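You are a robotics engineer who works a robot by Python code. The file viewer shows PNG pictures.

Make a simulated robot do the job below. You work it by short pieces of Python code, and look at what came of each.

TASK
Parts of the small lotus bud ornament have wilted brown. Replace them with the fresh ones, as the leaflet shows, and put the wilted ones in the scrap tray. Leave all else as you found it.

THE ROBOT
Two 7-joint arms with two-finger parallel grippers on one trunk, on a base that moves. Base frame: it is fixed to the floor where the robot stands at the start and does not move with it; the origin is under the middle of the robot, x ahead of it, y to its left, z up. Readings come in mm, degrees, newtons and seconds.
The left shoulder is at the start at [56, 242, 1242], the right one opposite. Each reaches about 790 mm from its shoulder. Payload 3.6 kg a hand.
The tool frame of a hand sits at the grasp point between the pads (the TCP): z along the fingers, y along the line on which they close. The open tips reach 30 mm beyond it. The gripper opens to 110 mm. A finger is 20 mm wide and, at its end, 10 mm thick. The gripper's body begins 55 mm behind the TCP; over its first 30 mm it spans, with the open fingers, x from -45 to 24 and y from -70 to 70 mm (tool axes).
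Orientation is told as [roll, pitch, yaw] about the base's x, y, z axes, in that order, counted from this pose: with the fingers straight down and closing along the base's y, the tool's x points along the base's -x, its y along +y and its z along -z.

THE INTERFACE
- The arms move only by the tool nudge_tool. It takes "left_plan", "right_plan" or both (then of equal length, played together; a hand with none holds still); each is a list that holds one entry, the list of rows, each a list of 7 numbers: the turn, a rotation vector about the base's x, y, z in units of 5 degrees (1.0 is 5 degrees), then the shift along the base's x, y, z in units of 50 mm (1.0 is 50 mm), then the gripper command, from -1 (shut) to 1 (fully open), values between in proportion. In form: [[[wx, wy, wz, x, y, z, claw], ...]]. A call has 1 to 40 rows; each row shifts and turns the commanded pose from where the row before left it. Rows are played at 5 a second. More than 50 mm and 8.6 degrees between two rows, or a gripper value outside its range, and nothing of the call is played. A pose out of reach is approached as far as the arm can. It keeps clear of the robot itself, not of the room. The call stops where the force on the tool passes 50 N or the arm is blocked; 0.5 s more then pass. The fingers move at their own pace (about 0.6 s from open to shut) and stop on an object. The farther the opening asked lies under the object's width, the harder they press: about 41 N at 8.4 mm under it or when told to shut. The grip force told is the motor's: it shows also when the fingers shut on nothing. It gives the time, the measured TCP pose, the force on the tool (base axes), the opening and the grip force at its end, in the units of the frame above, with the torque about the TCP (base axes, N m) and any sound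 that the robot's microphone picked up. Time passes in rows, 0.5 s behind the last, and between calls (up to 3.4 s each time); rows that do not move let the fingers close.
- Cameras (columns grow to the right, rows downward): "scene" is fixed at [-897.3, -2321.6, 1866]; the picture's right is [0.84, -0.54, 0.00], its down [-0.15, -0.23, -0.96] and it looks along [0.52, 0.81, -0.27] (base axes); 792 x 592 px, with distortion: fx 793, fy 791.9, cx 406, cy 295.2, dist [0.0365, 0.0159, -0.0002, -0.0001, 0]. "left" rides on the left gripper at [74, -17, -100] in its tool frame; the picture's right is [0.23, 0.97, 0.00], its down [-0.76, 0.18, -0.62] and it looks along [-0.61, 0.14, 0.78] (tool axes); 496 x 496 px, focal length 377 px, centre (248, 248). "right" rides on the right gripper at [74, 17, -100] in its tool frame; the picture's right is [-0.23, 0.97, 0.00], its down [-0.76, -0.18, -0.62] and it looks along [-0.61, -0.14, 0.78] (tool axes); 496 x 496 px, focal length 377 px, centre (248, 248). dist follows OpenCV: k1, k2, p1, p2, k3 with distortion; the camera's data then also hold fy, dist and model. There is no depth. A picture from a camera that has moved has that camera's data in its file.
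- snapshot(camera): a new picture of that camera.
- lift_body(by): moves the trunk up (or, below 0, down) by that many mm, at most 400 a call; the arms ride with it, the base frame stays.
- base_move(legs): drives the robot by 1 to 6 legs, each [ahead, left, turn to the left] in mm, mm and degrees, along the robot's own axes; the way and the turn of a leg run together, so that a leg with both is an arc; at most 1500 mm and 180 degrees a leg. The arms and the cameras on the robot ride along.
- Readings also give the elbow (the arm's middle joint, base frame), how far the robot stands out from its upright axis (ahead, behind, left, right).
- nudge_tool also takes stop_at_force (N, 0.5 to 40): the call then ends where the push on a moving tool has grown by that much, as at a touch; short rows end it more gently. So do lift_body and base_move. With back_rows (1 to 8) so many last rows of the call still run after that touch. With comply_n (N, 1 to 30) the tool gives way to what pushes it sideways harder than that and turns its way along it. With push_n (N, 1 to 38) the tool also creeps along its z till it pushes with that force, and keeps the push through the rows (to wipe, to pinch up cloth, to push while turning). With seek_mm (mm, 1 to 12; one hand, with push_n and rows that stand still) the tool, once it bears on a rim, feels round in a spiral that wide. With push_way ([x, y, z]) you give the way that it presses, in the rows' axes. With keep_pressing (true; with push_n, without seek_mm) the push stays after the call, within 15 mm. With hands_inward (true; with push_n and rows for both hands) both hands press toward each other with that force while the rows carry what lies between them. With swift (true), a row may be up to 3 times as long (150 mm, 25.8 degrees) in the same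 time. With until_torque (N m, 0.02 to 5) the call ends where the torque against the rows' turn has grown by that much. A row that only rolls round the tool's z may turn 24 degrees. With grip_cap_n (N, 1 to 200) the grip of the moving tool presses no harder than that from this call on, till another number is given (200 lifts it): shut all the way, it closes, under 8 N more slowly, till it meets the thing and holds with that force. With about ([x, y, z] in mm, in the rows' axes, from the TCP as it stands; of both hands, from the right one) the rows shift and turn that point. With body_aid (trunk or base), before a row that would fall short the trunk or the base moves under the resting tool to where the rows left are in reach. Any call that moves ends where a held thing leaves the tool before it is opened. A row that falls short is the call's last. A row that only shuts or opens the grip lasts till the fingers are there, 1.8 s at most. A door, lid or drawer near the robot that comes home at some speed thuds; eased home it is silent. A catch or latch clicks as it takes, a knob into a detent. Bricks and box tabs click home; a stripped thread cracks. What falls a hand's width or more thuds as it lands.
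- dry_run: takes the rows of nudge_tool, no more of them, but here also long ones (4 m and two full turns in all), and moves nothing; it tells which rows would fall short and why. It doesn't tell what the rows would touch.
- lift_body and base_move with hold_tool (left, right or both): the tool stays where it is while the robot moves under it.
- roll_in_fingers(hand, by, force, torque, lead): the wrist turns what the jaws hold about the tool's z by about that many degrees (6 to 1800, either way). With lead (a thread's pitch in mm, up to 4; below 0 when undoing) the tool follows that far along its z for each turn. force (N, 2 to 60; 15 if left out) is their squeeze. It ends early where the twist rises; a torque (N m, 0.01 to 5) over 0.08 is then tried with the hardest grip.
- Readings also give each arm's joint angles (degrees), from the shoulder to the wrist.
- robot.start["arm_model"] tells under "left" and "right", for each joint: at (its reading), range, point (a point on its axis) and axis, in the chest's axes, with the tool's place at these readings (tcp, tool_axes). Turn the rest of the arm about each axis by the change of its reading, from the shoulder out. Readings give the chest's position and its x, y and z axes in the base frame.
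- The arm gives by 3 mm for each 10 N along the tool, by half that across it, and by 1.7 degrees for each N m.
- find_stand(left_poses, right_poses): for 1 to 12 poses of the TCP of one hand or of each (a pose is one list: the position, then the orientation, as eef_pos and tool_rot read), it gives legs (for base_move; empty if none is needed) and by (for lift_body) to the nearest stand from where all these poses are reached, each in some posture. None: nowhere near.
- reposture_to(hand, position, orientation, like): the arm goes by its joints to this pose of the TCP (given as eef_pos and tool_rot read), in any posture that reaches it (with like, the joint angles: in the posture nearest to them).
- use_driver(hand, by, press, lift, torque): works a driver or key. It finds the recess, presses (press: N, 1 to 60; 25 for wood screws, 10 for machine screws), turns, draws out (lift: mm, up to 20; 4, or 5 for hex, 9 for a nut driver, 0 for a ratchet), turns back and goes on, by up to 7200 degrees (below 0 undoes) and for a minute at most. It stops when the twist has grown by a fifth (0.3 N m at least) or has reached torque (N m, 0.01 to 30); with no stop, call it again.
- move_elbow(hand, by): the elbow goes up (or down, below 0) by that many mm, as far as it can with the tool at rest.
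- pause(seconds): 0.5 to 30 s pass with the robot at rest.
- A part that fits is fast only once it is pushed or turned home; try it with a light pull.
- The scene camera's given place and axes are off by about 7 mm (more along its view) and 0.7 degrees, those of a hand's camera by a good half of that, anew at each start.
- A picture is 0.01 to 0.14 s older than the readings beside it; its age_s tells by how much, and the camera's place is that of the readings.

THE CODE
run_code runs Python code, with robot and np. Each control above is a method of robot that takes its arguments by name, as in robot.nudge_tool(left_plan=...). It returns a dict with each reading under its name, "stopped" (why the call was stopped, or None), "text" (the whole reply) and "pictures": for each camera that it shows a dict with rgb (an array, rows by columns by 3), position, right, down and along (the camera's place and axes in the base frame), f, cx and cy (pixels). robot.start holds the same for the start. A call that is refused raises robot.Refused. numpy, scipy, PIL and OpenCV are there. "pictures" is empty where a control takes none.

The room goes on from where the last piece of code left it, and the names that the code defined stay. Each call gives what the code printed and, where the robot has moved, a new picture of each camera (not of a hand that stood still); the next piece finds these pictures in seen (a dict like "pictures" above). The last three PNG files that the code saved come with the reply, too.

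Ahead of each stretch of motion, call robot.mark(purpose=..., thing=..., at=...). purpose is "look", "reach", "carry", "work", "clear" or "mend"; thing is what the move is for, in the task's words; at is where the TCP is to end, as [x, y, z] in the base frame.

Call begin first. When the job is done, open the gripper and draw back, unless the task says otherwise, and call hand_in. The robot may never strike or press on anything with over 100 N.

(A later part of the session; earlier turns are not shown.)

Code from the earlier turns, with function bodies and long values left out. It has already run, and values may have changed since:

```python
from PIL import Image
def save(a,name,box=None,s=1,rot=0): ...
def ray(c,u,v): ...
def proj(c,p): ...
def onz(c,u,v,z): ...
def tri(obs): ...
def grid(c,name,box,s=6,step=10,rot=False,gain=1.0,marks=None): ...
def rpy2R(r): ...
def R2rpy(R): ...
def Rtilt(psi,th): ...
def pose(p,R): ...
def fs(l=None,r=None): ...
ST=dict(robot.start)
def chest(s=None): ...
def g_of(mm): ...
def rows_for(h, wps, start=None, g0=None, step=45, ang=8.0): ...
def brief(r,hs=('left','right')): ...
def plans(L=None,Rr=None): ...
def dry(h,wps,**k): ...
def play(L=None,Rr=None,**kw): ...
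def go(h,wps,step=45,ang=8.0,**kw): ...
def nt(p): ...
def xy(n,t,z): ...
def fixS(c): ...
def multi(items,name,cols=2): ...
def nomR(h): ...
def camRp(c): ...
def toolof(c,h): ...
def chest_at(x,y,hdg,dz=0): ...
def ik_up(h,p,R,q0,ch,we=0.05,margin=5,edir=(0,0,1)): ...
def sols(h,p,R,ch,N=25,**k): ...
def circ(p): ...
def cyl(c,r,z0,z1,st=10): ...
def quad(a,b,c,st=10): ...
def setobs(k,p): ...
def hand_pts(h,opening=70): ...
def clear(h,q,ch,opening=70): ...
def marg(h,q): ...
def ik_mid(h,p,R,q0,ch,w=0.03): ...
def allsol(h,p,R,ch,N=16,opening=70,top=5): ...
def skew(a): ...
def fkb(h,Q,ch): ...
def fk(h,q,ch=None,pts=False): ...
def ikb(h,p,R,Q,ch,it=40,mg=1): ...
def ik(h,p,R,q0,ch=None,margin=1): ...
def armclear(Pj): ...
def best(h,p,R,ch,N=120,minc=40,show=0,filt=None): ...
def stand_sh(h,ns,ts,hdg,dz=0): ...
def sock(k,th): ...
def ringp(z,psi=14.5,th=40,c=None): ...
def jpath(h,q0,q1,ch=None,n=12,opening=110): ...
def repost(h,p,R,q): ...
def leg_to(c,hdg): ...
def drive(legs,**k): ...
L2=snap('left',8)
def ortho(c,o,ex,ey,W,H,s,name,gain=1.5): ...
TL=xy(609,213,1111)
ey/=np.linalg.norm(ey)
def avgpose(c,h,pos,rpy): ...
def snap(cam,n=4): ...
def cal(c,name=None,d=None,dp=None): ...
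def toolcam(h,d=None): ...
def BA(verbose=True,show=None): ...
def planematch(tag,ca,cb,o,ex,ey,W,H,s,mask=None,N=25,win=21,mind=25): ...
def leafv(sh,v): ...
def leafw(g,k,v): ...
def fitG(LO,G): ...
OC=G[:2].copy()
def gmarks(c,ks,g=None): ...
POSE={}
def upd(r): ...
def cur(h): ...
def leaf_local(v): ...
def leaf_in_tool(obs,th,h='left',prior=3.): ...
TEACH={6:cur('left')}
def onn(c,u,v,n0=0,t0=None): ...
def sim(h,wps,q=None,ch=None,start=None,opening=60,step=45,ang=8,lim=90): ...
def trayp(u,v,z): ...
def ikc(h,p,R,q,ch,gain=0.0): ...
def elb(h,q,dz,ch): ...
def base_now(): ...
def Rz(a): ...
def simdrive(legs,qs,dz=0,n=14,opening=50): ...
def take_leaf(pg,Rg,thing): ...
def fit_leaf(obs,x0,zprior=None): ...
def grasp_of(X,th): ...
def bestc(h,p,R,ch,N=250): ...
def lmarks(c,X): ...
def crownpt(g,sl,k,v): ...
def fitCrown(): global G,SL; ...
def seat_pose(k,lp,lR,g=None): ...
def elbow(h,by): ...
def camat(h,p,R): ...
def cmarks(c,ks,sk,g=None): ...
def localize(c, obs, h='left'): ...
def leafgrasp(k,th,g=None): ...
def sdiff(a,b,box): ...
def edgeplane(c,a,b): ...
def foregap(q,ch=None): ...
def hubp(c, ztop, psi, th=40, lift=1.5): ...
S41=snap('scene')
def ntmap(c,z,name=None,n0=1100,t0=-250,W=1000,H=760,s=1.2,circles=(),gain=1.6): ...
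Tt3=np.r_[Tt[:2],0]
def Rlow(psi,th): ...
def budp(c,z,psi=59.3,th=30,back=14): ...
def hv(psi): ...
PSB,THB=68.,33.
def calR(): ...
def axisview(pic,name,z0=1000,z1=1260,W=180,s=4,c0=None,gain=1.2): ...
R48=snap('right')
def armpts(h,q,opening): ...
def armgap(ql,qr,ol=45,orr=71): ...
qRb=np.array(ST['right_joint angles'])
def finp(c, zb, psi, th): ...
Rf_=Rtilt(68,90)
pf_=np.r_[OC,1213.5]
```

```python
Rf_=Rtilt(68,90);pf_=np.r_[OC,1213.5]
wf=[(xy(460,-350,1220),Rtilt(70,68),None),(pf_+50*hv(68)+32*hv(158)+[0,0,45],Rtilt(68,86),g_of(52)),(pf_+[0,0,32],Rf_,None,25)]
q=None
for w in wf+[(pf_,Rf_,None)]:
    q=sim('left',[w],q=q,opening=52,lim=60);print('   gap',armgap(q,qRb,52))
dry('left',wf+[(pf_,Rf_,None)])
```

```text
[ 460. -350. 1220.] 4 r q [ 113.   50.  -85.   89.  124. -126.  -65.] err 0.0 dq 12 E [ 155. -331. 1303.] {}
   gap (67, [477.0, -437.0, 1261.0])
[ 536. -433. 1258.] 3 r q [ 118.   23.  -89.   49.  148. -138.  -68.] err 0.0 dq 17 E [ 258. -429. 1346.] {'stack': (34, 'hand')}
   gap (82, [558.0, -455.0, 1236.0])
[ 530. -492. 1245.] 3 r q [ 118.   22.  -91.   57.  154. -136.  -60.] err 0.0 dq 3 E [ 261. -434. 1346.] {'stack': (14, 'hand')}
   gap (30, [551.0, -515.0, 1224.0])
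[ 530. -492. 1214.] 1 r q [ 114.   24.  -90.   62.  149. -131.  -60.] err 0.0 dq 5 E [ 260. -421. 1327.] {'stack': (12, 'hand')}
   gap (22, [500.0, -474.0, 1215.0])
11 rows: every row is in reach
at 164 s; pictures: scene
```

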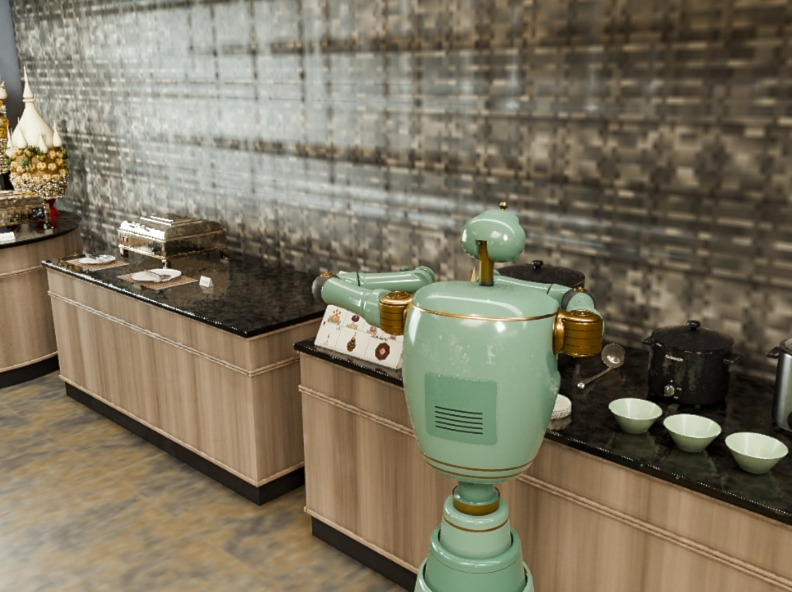

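```python
robot.mark(purpose="reach",thing="gold finial",at=[float(a) for a in pf_])
Lr=rows_for('left',wf,step=40)
Rr=[[0,0,0,-0.3/50,0.8/50,0,-1.]]+[[0,0,0,0,0,0,-1.]]*(len(Lr)-1)
r=play(Lr,Rr)
L52=snap('left');R52=snap('right');S52=snap('scene')
print(POSE['left'][0]-pf_)
axisview(L52,'a.png',z0=1130,z1=1270,W=120,s=6,gain=1.4)
```

```text
t 166.8 stopped None
left [647.7, -320.6, 1244.8] [-0.2, 0.1, -112.1] F [-0.4, 0.4, 0.0] T [-0.03, 0.03, 0.0] open 52.1 grip 0.0 q [ 117.   22.  -90.   57.  154. -137.  -59.] elb [374.9, -342.5, 1345.7]
right [643.2, -330.0, 1135.4] [0.1, -57.0, 67.8] F [-0.2, 0.6, 0.5] T [-0.02, 0.03, -0.06] open 70.5 grip 26.6 q [ 93.  -5. -85.  78.  57. -71.  82.] elb [692.4, -744.5, 1220.7]
  > left joints allow a turn about the tool's z of: [130.0, -250.0]
  > right joints allow a turn about the tool's z of: [120.0, -290.0]
[-0.2  0.2 31.3]
view from [ 560. -433. 1337.] ex [-0.98, 0.18, 0.0]
at 167 s; pictures: scene, left, a.png
```

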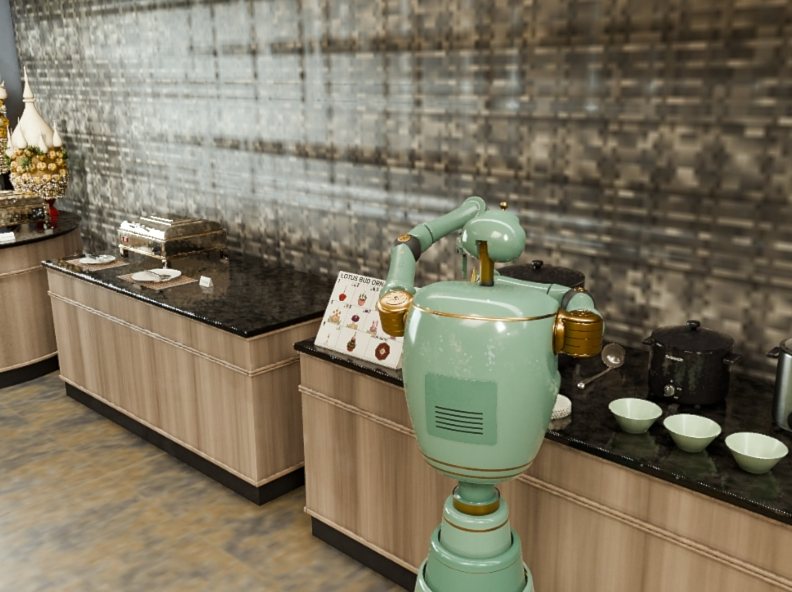

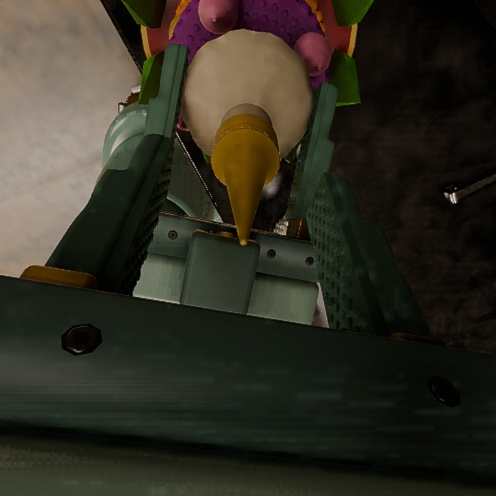

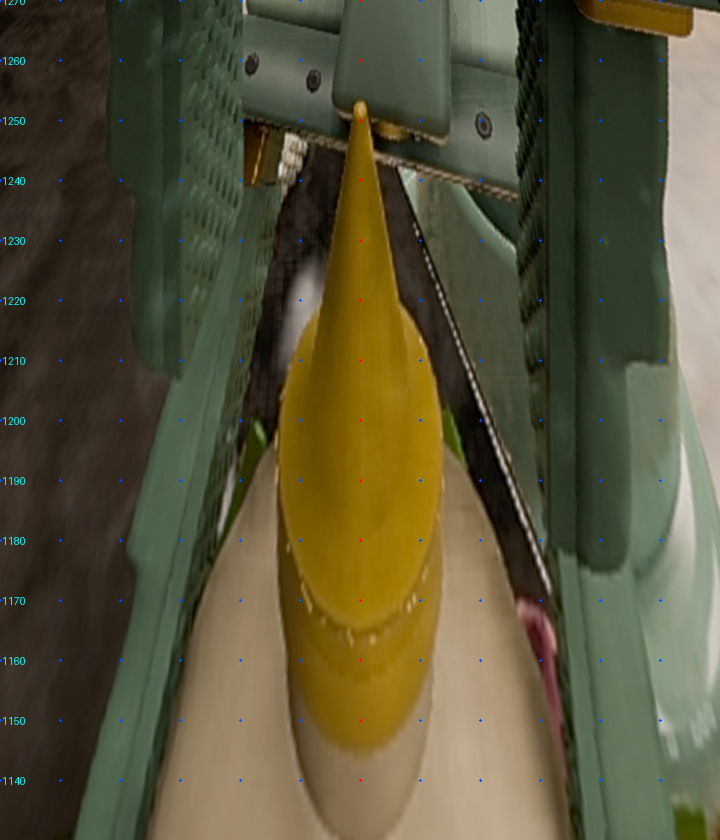

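```python
pf_=np.r_[OC,1215.]
r=go('left',[(pf_,Rf_,g_of(40),16)],stop_at_force=5)
if not r['stopped']:
    r=play([[0.]*6+[-1.]],grip_cap_n=35)
L53=snap('left');R53=snap('right');TEACH['fin']=POSE['left'];print(POSE['left'][0]-pf_,r['right_force'])
grid(L53,'a.png',(130,60,370,330),3.5,gain=1.6)
```

```text
t 169.2 stopped None
left [649.3, -322.2, 1216.9] [0.1, 0.0, -112.0] F [0.7, -0.6, -0.3] T [0.05, 0.01, 0.04] open 40.0 grip 0.1 q [ 114.   24.  -88.   62.  149. -133.  -59.] elb [371.5, -332.4, 1326.8]
  > left joints allow a turn about the tool's z of: [130.0, -250.0]
t 170.1 stopped None
left [647.7, -321.5, 1217.8] [0.0, -0.1, -111.8] F [-8.0, 0.0, 0.6] T [-0.04, -0.02, 0.07] open 26.9 grip 32.6 q [ 114.   24.  -89.   61.  150. -133.  -59.] elb [370.7, -333.2, 1328.2]
  > left joints allow a turn about the tool's z of: [130.0, -250.0]
[-0.2 -0.7  2.8] [2.8, -0.1, -0.4]
at 170 s; pictures: scene, left, a.png
```

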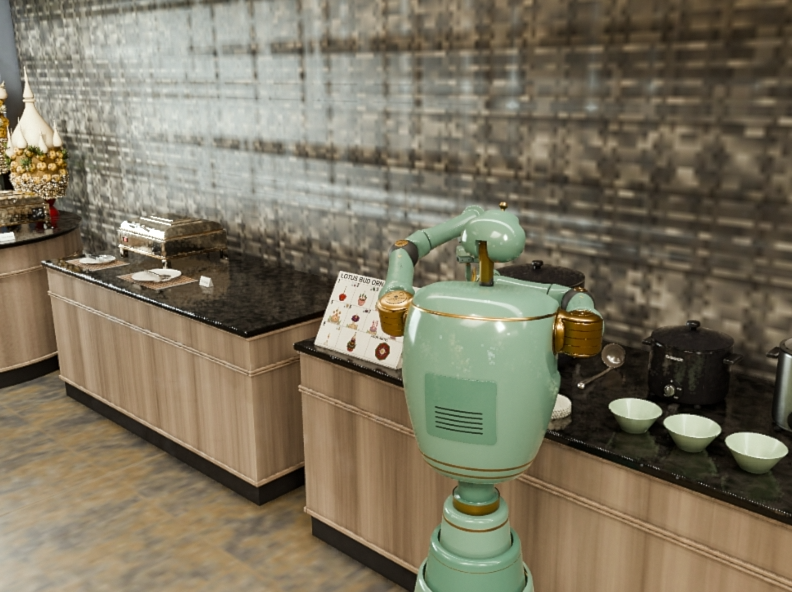

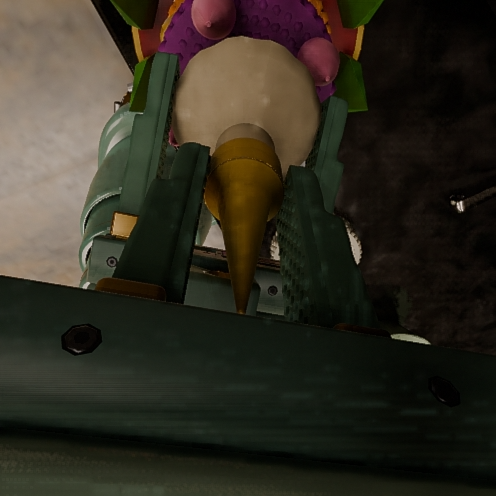

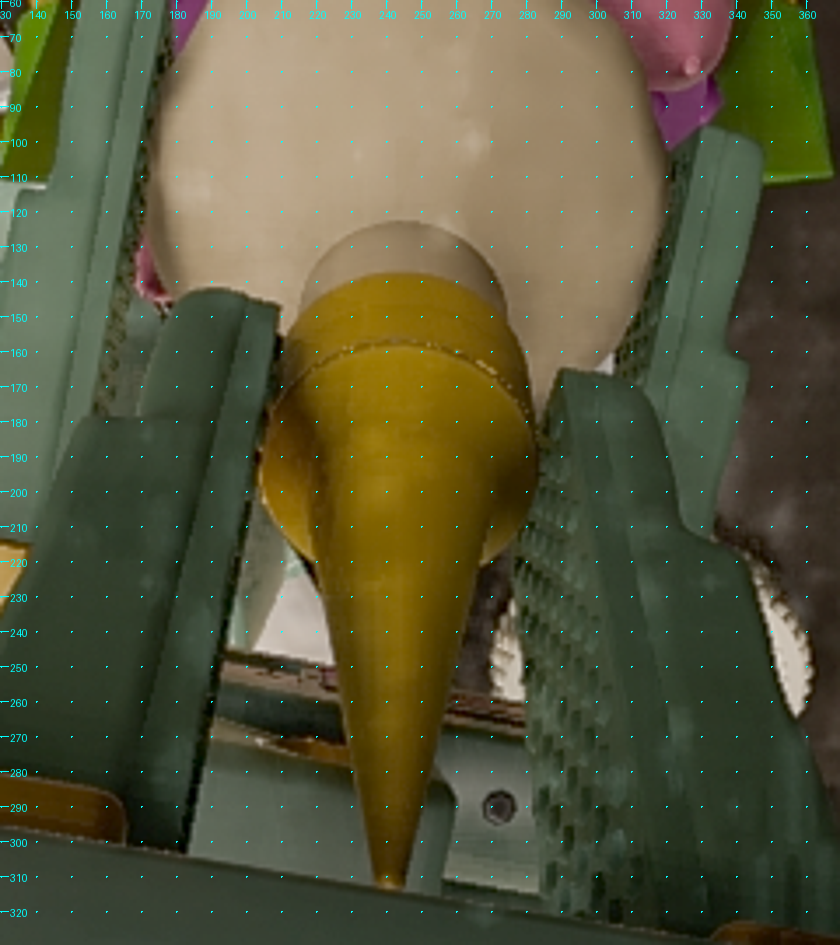

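```python
pkF=xy(480,-690,846+36)
robot.mark(purpose="work",thing="gold finial",at=[float(a) for a in POSE['left'][0]+[0,0,38]])
p_,R_=POSE['left']
r=go('left',[(p_+[-1.5,0.1,0],R_,None),(p_+[-1.5,0.1,38],R_,None,8)],stop_at_force=12)
L54=snap('left');R54=snap('right');print(POSE['left'][0]-p_,r['right_force'],r['right_eef_pos'])
multi([(L54,(130,30,370,330),2.5,dict(gain=1.6)),(R54,(100,0,400,330),2.3,dict(gain=1.3,rot=True))],'a.png')
```

```text
t 171.4 stopped stopped in row 3 (left hand): the force on the tool changed by as much as was asked; the commanded pose now lies on the row's line, as far along as the tool got
left [646.5, -320.0, 1217.1] [0.0, 0.0, -111.6] F [3.2, 2.1, -0.3] T [0.06, 0.01, 0.07] open 26.9 grip 32.3 q [ 114.   24.  -89.   62.  150. -133.  -59.] elb [365.8, -328.0, 1327.2]
  > left joints allow a turn about the tool's z of: [130.0, -250.0]
  > stopped in row 3 (left hand): the force on the tool changed by as much as was asked; the commanded pose now lies on the row's line, as far along as the tool got
[-1.2  1.5 -0.7] [-0.8, 0.5, -0.1] [643.2, -330.0, 1135.3]
at 171 s; pictures: scene, a.png
```

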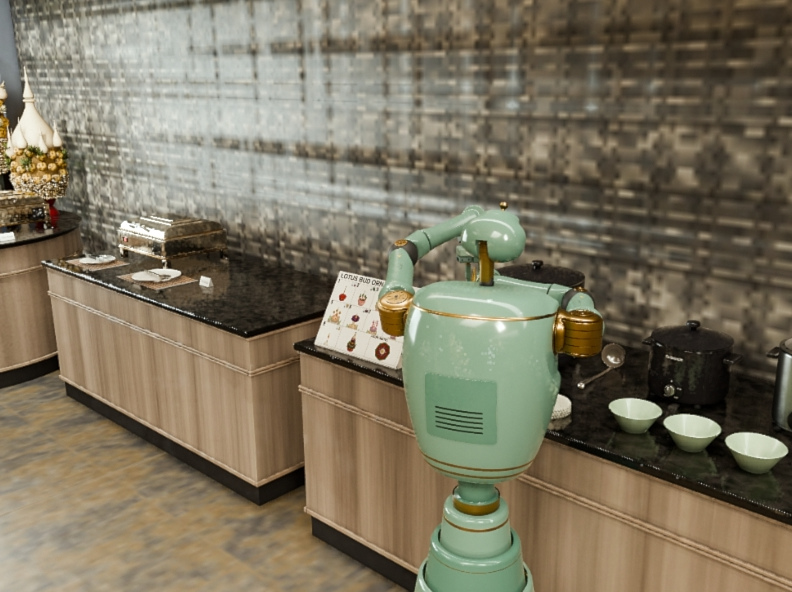

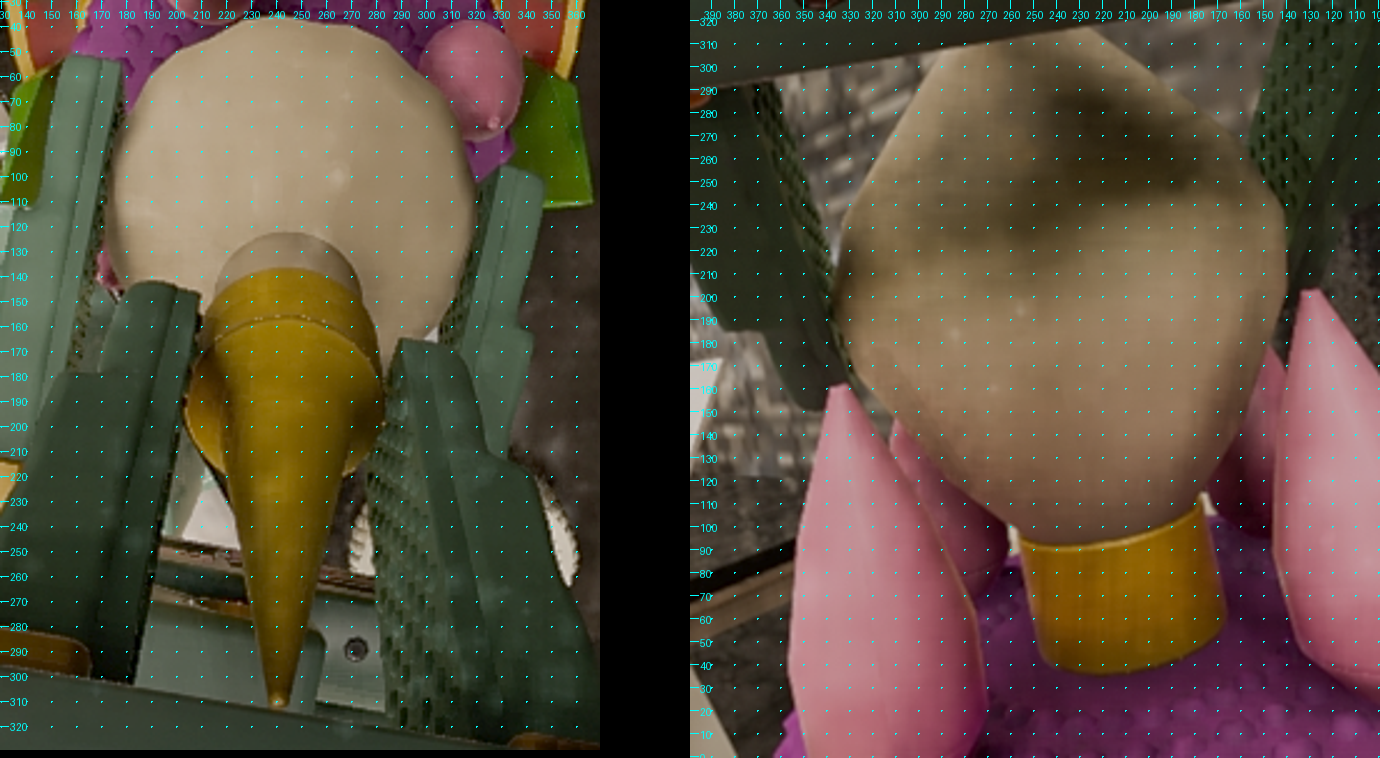

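```python
p_,R_=POSE['left']
r=go('left',[(p_+[0.4,0.3,4],R_,None,2),(p_+[0.4,0.3,38],R_,None,5)],stop_at_force=20)
L55=snap('left');R55=snap('right');print(POSE['left'][0]-p_,r['right_force'],r['right_eef_pos'])
multi([(L55,(130,30,370,330),2.5,dict(gain=1.6)),(R55,(100,0,400,330),2.3,dict(gain=1.3,rot=True))],'a.png')
```

```text
t 173.6 stopped stopped in row 8 (left hand): the force on the tool changed by as much as was asked; the commanded pose now lies on the row's line, as far along as the tool got
left [647.5, -321.0, 1238.8] [0.2, 0.2, -111.7] F [2.0, 5.1, 12.1] T [0.13, 0.16, 0.05] open 21.6 grip 31.7 q [ 116.   23.  -89.   59.  152. -135.  -58.] elb [370.4, -341.5, 1342.2]
  > left joints allow a turn about the tool's z of: [130.0, -250.0]
  > stopped in row 8 (left hand): the force on the tool changed by as much as was asked; the commanded pose now lies on the row's line, as far along as the tool got
[ 1.  -1.  21.7] [1.9, 3.3, 0.6] [643.4, -330.0, 1135.1]
at 174 s; pictures: scene, left, a.png
```

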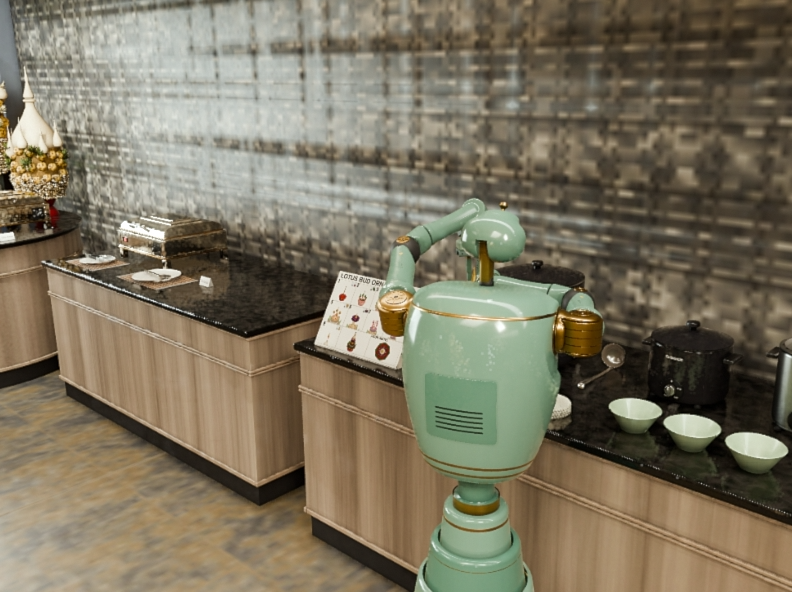

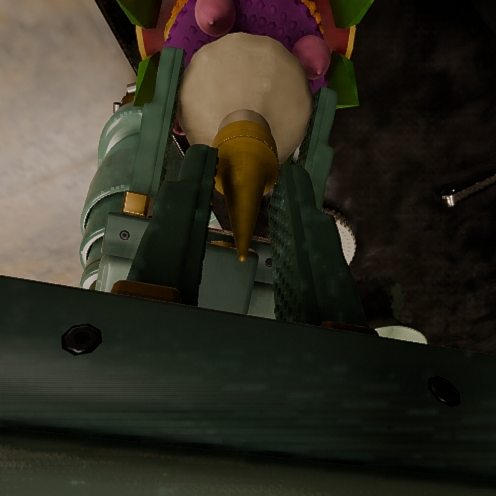

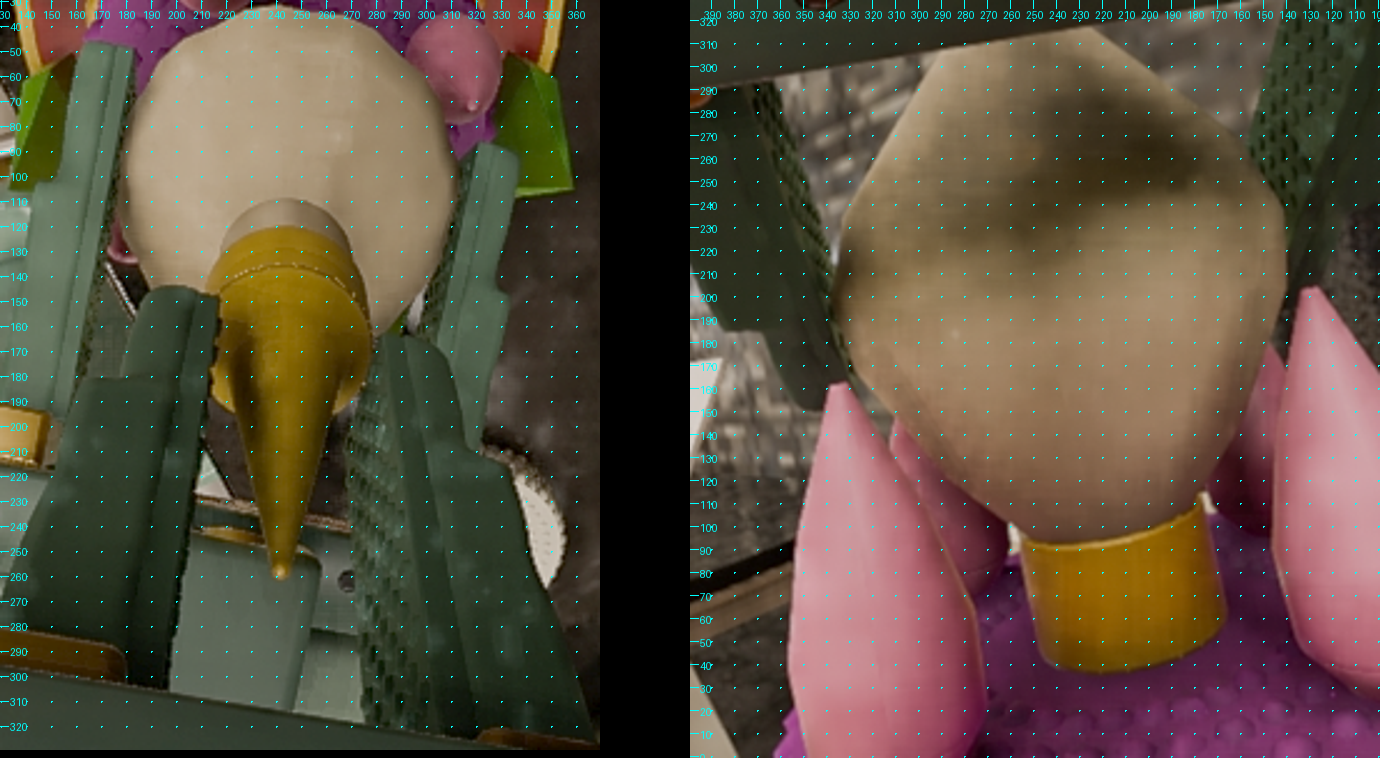

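```python
axisview(L55,'a.png',z0=1130,z1=1270,W=100,s=5,gain=1.4)
def panel(c,x0,y0,W,H,s,gain=1.3): return ortho(cal(c),np.array(TL)-Tt3*x0+np.array(ey)*y0,-Tt3,ey,W,H,s,None,gain)
A=panel(L2,10,205,110,95,7);B=panel(L2,318,120,110,95,7)
Image.fromarray(np.hstack([A,B])).save('b.png')
C=panel(S41,0,195,220,110,5);Image.fromarray(C).save('c.png')
```

```text
view from [ 558. -433. 1331.] ex [-0.99, 0.16, 0.0]
at 174 s; pictures: a.png, b.png, c.png
```

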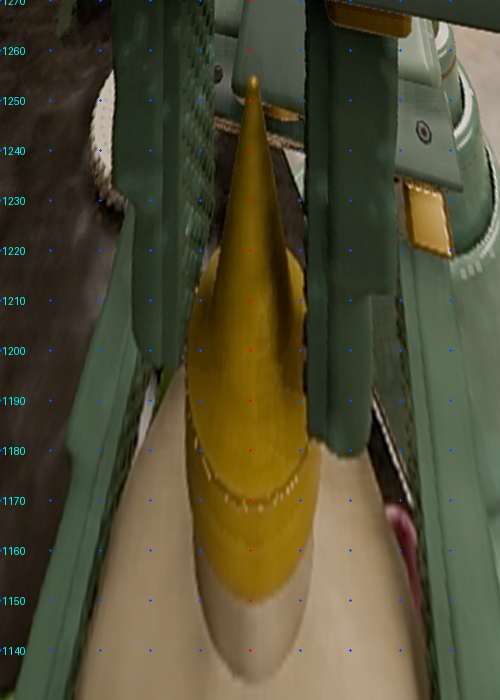

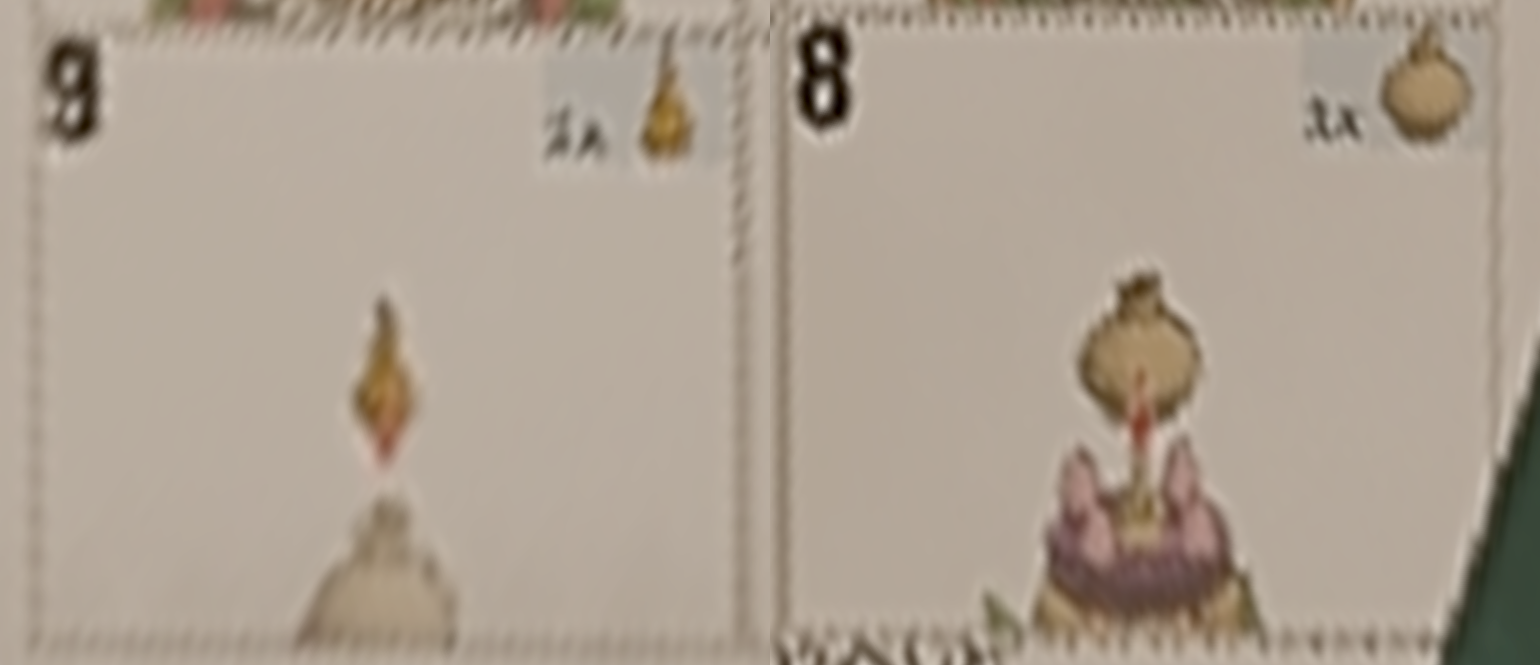

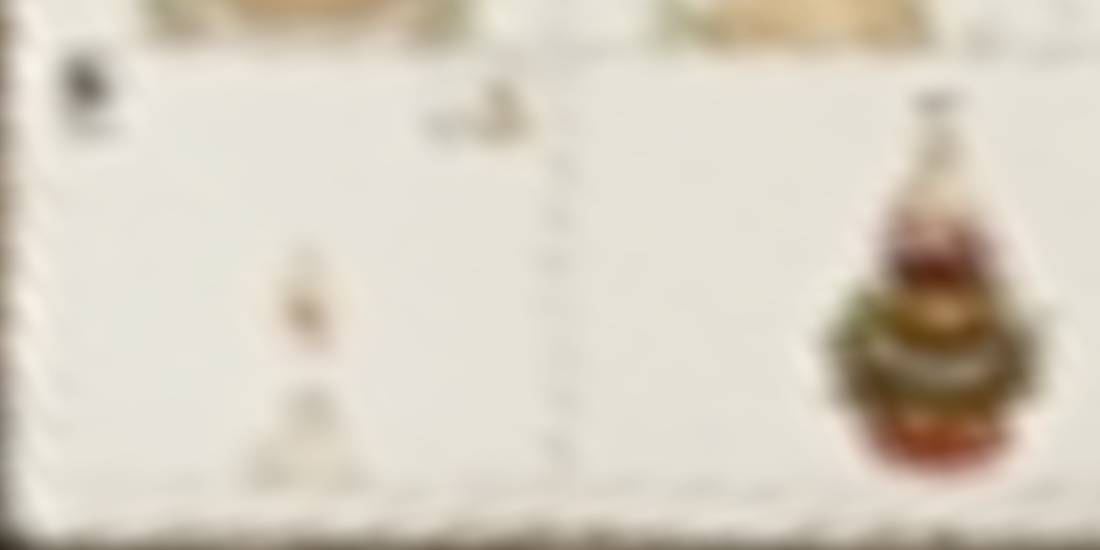

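```python
p_,R_=POSE['left']
w1=[(p_+[0,0,-2],R_,g_of(36)),(p_+[0,0,-21.4],Rz(-16)@R_,g_of(36),10)]
dry('left',w1+[(None,Rz(18)@R_,None)])
robot.mark(purpose="mend",thing="gold finial",at=[float(p_[0]),float(p_[1]),1214.])
r=play([[0.]*6+[g_of(36)]]+rows_for('left',w1,g0=g_of(36)))
r=play([[0.]*6+[-1.]],grip_cap_n=200)
L56=snap('left');print(r['right_force'])
grid(L56,'a.png',(130,60,370,330),3.5,gain=1.6)
```

```text
8 rows: every row is in reach
t 175.4 stopped None
left [646.9, -322.0, 1209.8] [0.3, -0.2, -128.0] F [0.6, -0.4, 0.3] T [0.01, 0.0, 0.0] open 36.7 grip 0.1 q [ 110.   24.  -84.   63.  148. -136.  -72.] elb [370.5, -330.1, 1313.6]
  > left joints allow a turn about the tool's z of: [120.0, -270.0]
t 175.9 stopped None
left [646.5, -321.7, 1210.0] [0.2, -0.3, -128.0] F [-2.0, 1.7, 0.2] T [-0.02, 0.11, -0.02] open 27.1 grip 40.8 q [ 111.   24.  -84.   63.  148. -136.  -72.] elb [370.5, -330.1, 1313.6]
  > left joints allow a turn about the tool's z of: [120.0, -270.0]
[1.6, 2.9, 0.9]
at 176 s; pictures: scene, left, a.png
```

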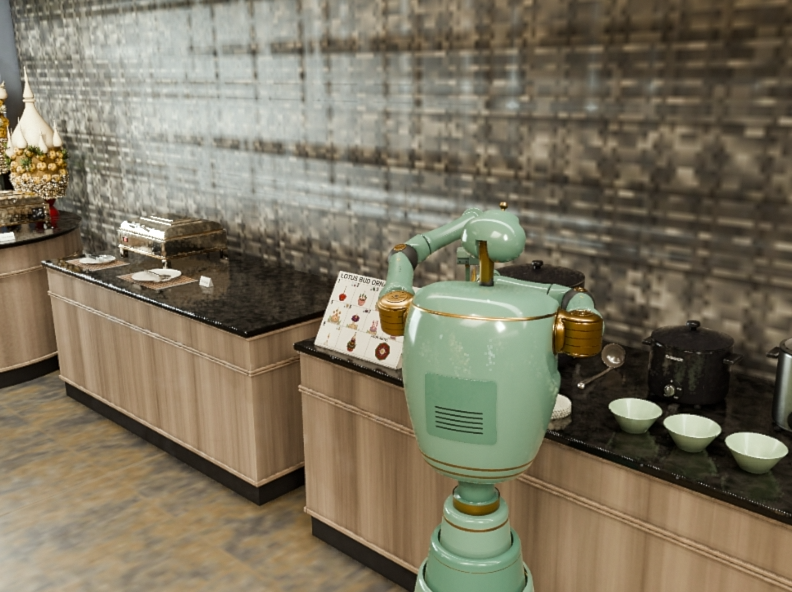

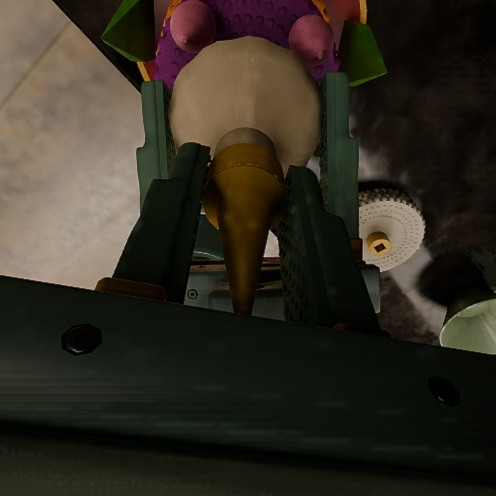

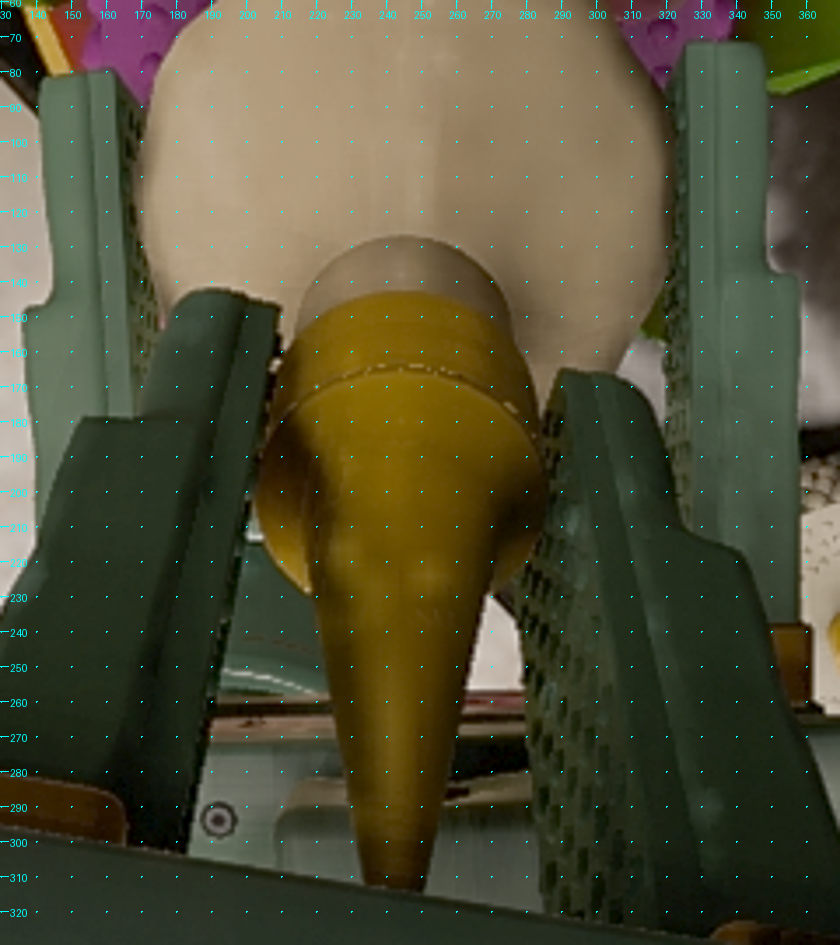

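```python
robot.mark(purpose="work",thing="gold finial",at=[float(a) for a in POSE['left'][0]])
r=play([[0,0,4/5,0,0,0,-1.]]*8,until_torque=0.3)
L57=snap('left');R57=snap('right');print(r['right_force'],r['right_wrist_torque'])
multi([(L56,(170,100,320,320),4,dict(gain=1.6)),(L57,(170,100,320,320),4,dict(gain=1.6))],'a.png')
```

```text
t 177.9 stopped None
left [647.0, -321.9, 1210.0] [0.1, -0.1, -95.9] F [0.3, -0.3, 0.7] T [0.05, -0.06, -0.05] open 27.1 grip 40.5 q [ 115.   24.  -92.   63.  149. -129.  -45.] elb [365.7, -327.9, 1328.1]
  > left joints allow a turn about the tool's z of: [150.0, -240.0]
[0.9, 2.1, -0.9] [-0.01, 0.0, 0.04]
at 178 s; pictures: scene, left, a.png
```

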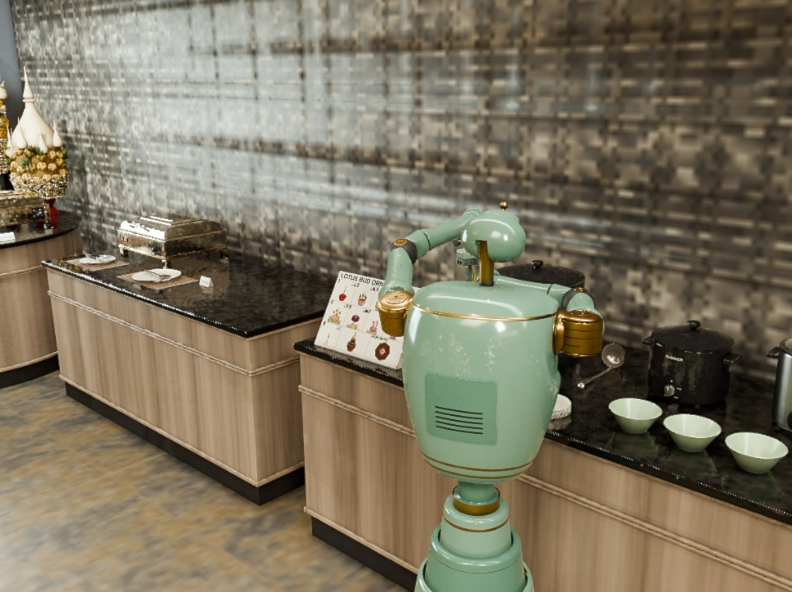

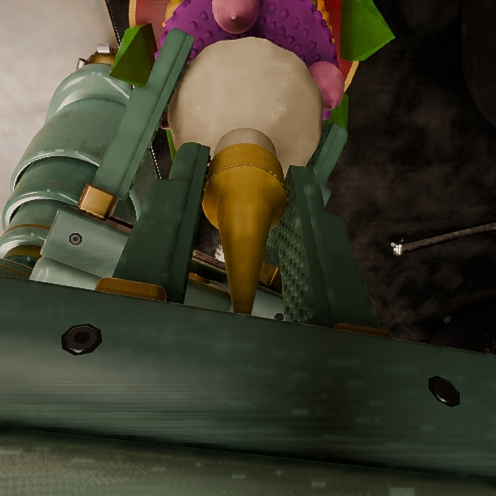

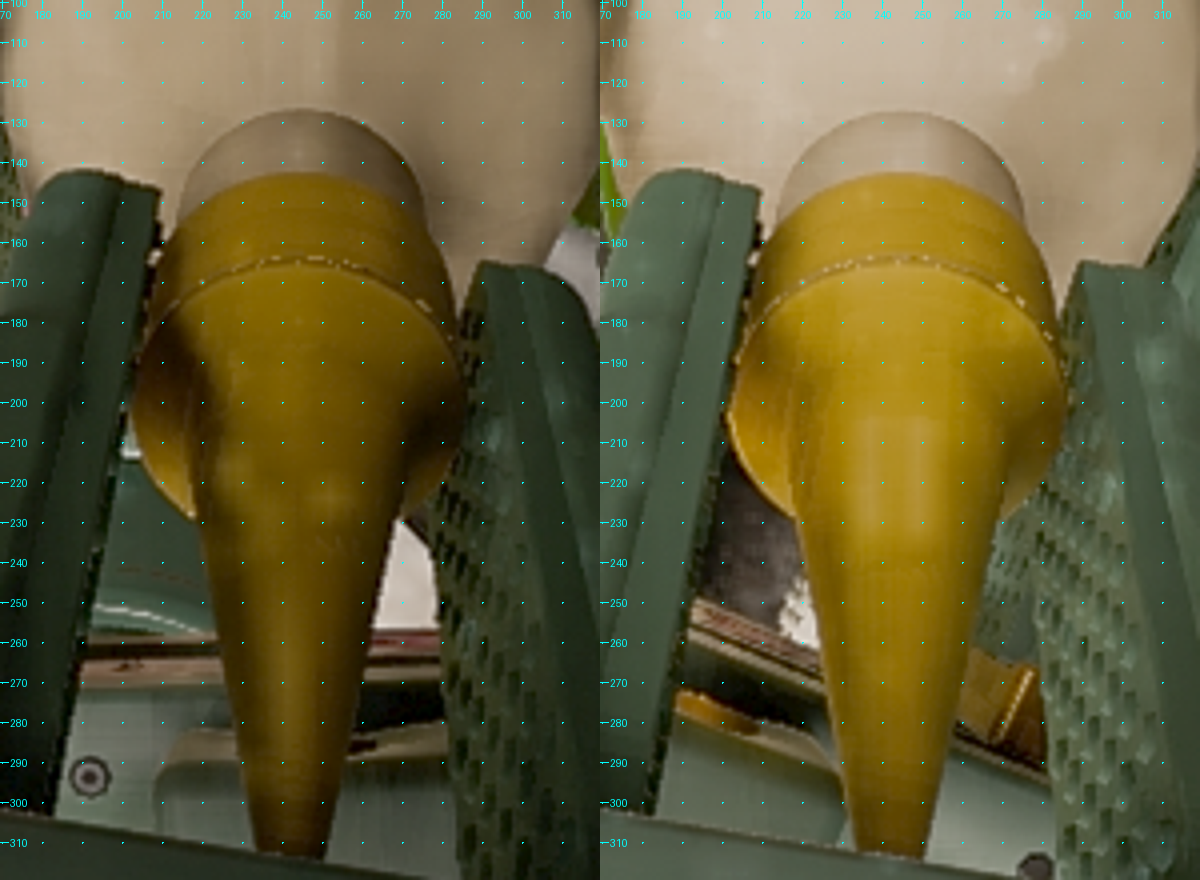

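```python
p_,R_=POSE['left']
r=play([[0,0,0,0,0,2/50,-1.]]*2+[[0.]*6+[-1.]]*2)
L58=snap('left');print(POSE['left'][0]-p_,r['right_force'],r['right_wrist_torque'])
multi([(L57,(170,100,320,320),4,dict(gain=1.6)),(L58,(170,100,320,320),4,dict(gain=1.6))],'a.png')
```

```text
t 178.7 stopped None
left [647.0, -321.9, 1210.1] [0.1, -0.2, -95.9] F [-1.8, -2.2, -10.7] T [0.06, -0.12, -0.06] open 27.1 grip 40.7 q [ 115.   24.  -92.   63.  149. -129.  -45.] elb [364.2, -329.6, 1332.8]
  > left joints allow a turn about the tool's z of: [150.0, -230.0]
[0.  0.  0.1] [-0.3, 1.1, -0.1] [-0.05, -0.05, 0.0]
at 179 s; pictures: scene, a.png
```

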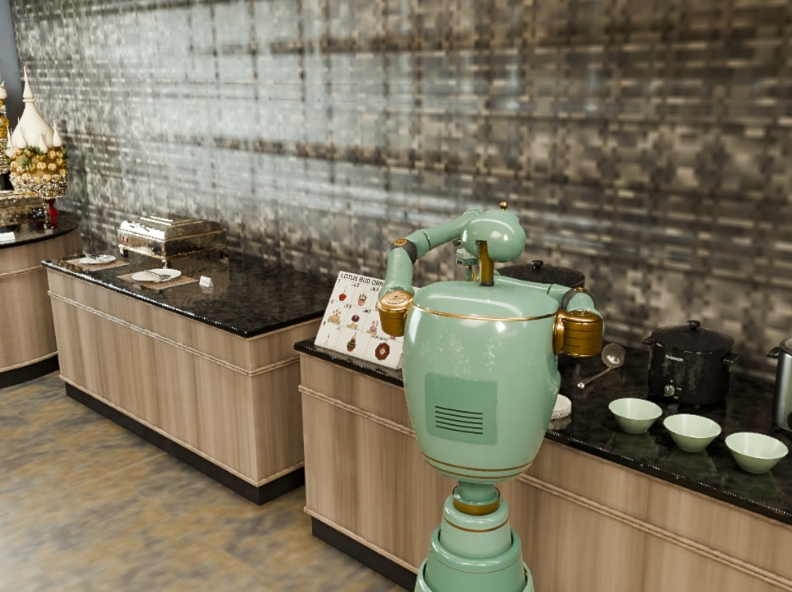

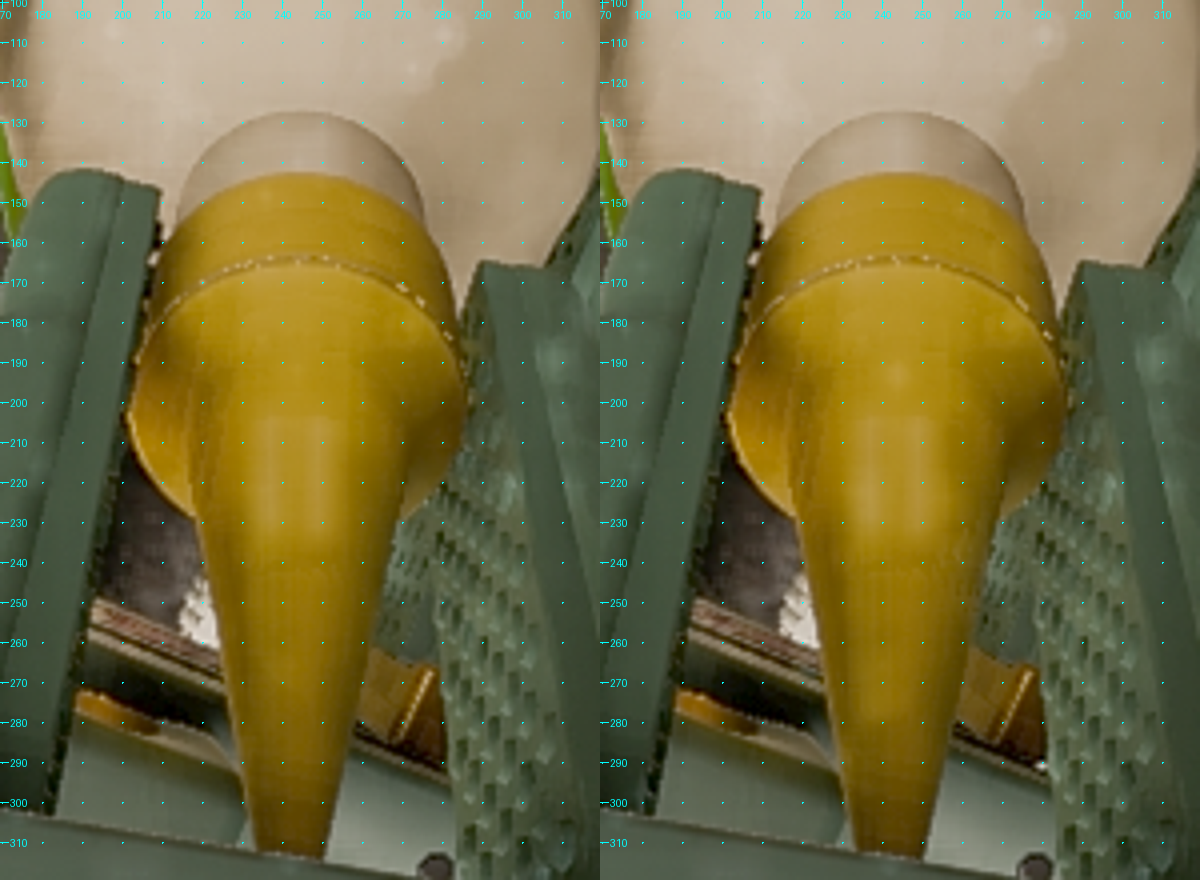

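```python
pR,RR=POSE['right'];gp=pR+14*RR[:,2];gp[2]=1127.5;print(gp)
THB=20.;Rb_=Rlow(PSB,THB);pb=gp-14*Rb_[:,2]
wr=[(None,None,g_of(80)),(pb,Rb_,g_of(80))]
Rr=[[0.]*6+[g_of(80)]]+rows_for('right',[(pb,Rb_,g_of(80))],g0=g_of(80),ang=6)
Lr=[[0,0,0,0,0,-2.5/50,-1.]]+[[0.]*6+[-1.]]*(len(Rr)-1)
q=sim('right',[(pb,Rb_,None)],opening=80,lim=60)
qL=np.array(ST['left_joint angles'])
print([armgap(qL+[0,0,0,0,0,0,d],q,36,80)[0] for d in range(-120,215,30)])
robot.mark(purpose="mend",thing="lotus bud, room to unscrew the finial",at=[float(a) for a in pb])
r=play(Lr,Rr)
R59=snap('right');L59=snap('left');axisview(R59,'a.png',z0=1050,z1=1200,W=140,s=5)
print(robot.dry_run(left_plan=[[[0,0,3,0,0,0,-1.]]*14])['text'])
```

```text
[ 647.7 -319.1 1127.5]
[ 522. -500. 1132.] 2 r q [ 88.  -2. -88.  84.  35. -67.  92.] err 0.0 dq 11 E [ 460. -925. 1192.] {'stack': (3, 'hand')}
[18, 18, 22, 32, 31, 22, 18, 19, 22, 32, 31, 22]
t 179.9 stopped None
left [647.0, -321.9, 1210.0] [0.1, -0.1, -95.9] F [-0.8, 0.0, -4.1] T [-0.09, -0.01, -0.01] open 27.1 grip 41.5 q [ 115.   24.  -92.   63.  149. -129.  -45.] elb [367.8, -330.2, 1329.6]
right [641.0, -332.2, 1133.0] [0.3, -69.9, 67.7] F [-0.5, -0.8, 0.0] T [-0.01, 0.01, 0.03] open 80.3 grip 0.0 q [ 87.  -2. -87.  84.  35. -68.  92.] elb [701.4, -756.0, 1188.5]
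  > left joints allow a turn about the tool's z of: [150.0, -240.0]
  > right joints allow a turn about the tool's z of: [130.0, -320.0]
view from [ 428. -582. 1097.] ex [0.85, -0.53, 0.0]
every row is in reach
at 180 s; pictures: scene, right, a.png
```

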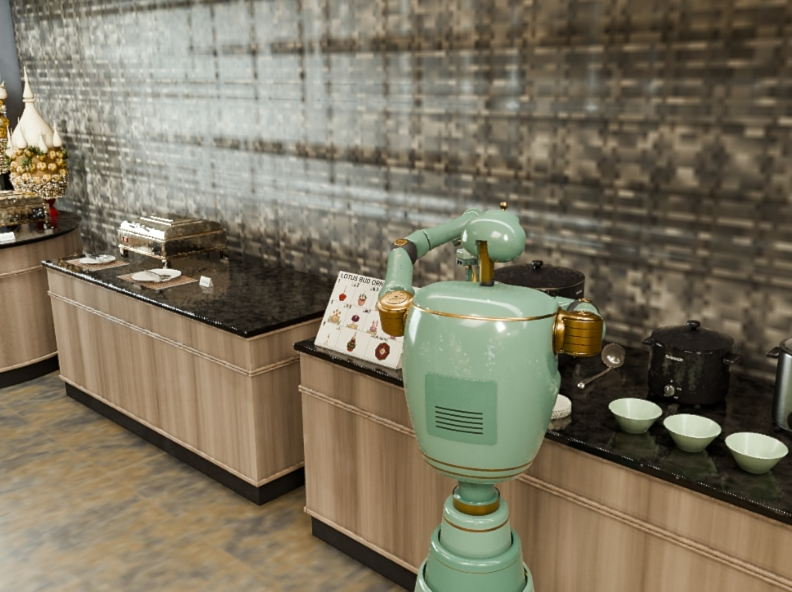

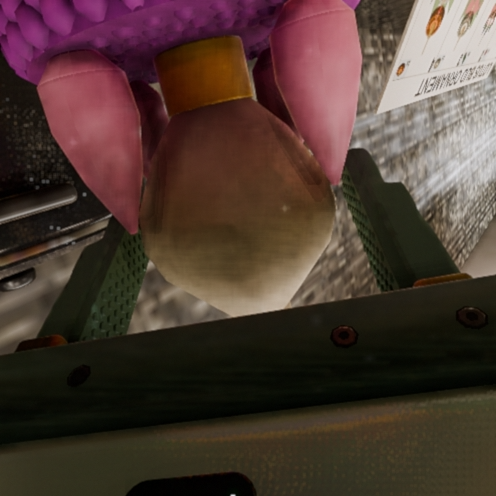

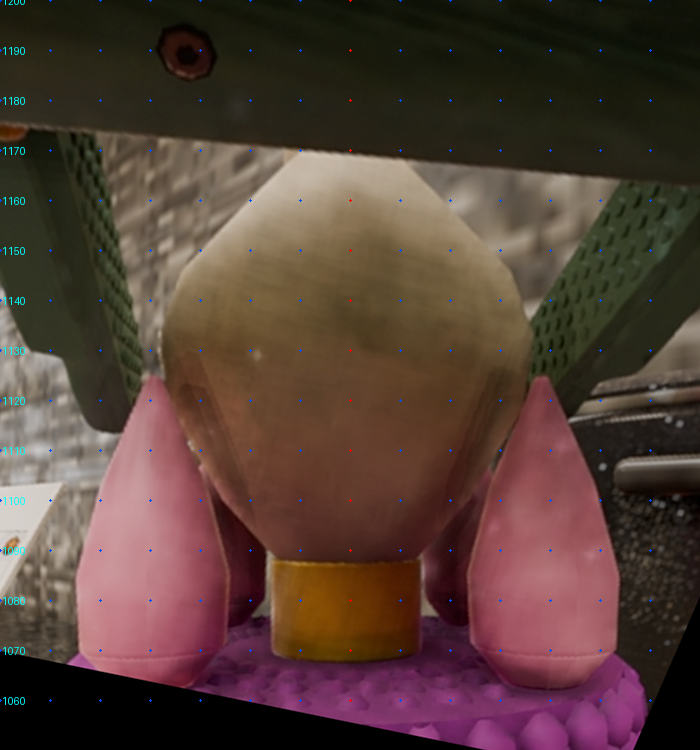

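```python
robot.mark(purpose="work",thing="gold finial",at=[float(a) for a in POSE['left'][0]])
p_,R_=POSE['left']
r=play([[0,0,3,0,0,0,-1.]]*14,until_torque=0.3,about=[0.3,0.6,0])
L60=snap('left');print(POSE['left'][0]-p_,r['right_force'])
multi([(L59,(170,100,320,320),4,dict(gain=1.6)),(L60,(170,100,320,320),4,dict(gain=1.6))],'a.png')
```

```text
t 183.1 stopped None
left [647.8, -321.2, 1211.9] [0.1, -0.3, 114.3] F [-0.8, -0.7, -4.4] T [0.05, -0.02, 0.05] open 27.1 grip 41.2 q [ 128.   21. -119.   62.  159. -111.  149.] elb [361.6, -351.1, 1380.2]
  > left joints allow a turn about the tool's z of: [360.0, -30.0]
[0.8 0.7 1.9] [-0.5, -0.3, -0.5]
at 183 s; pictures: scene, left, a.png
```

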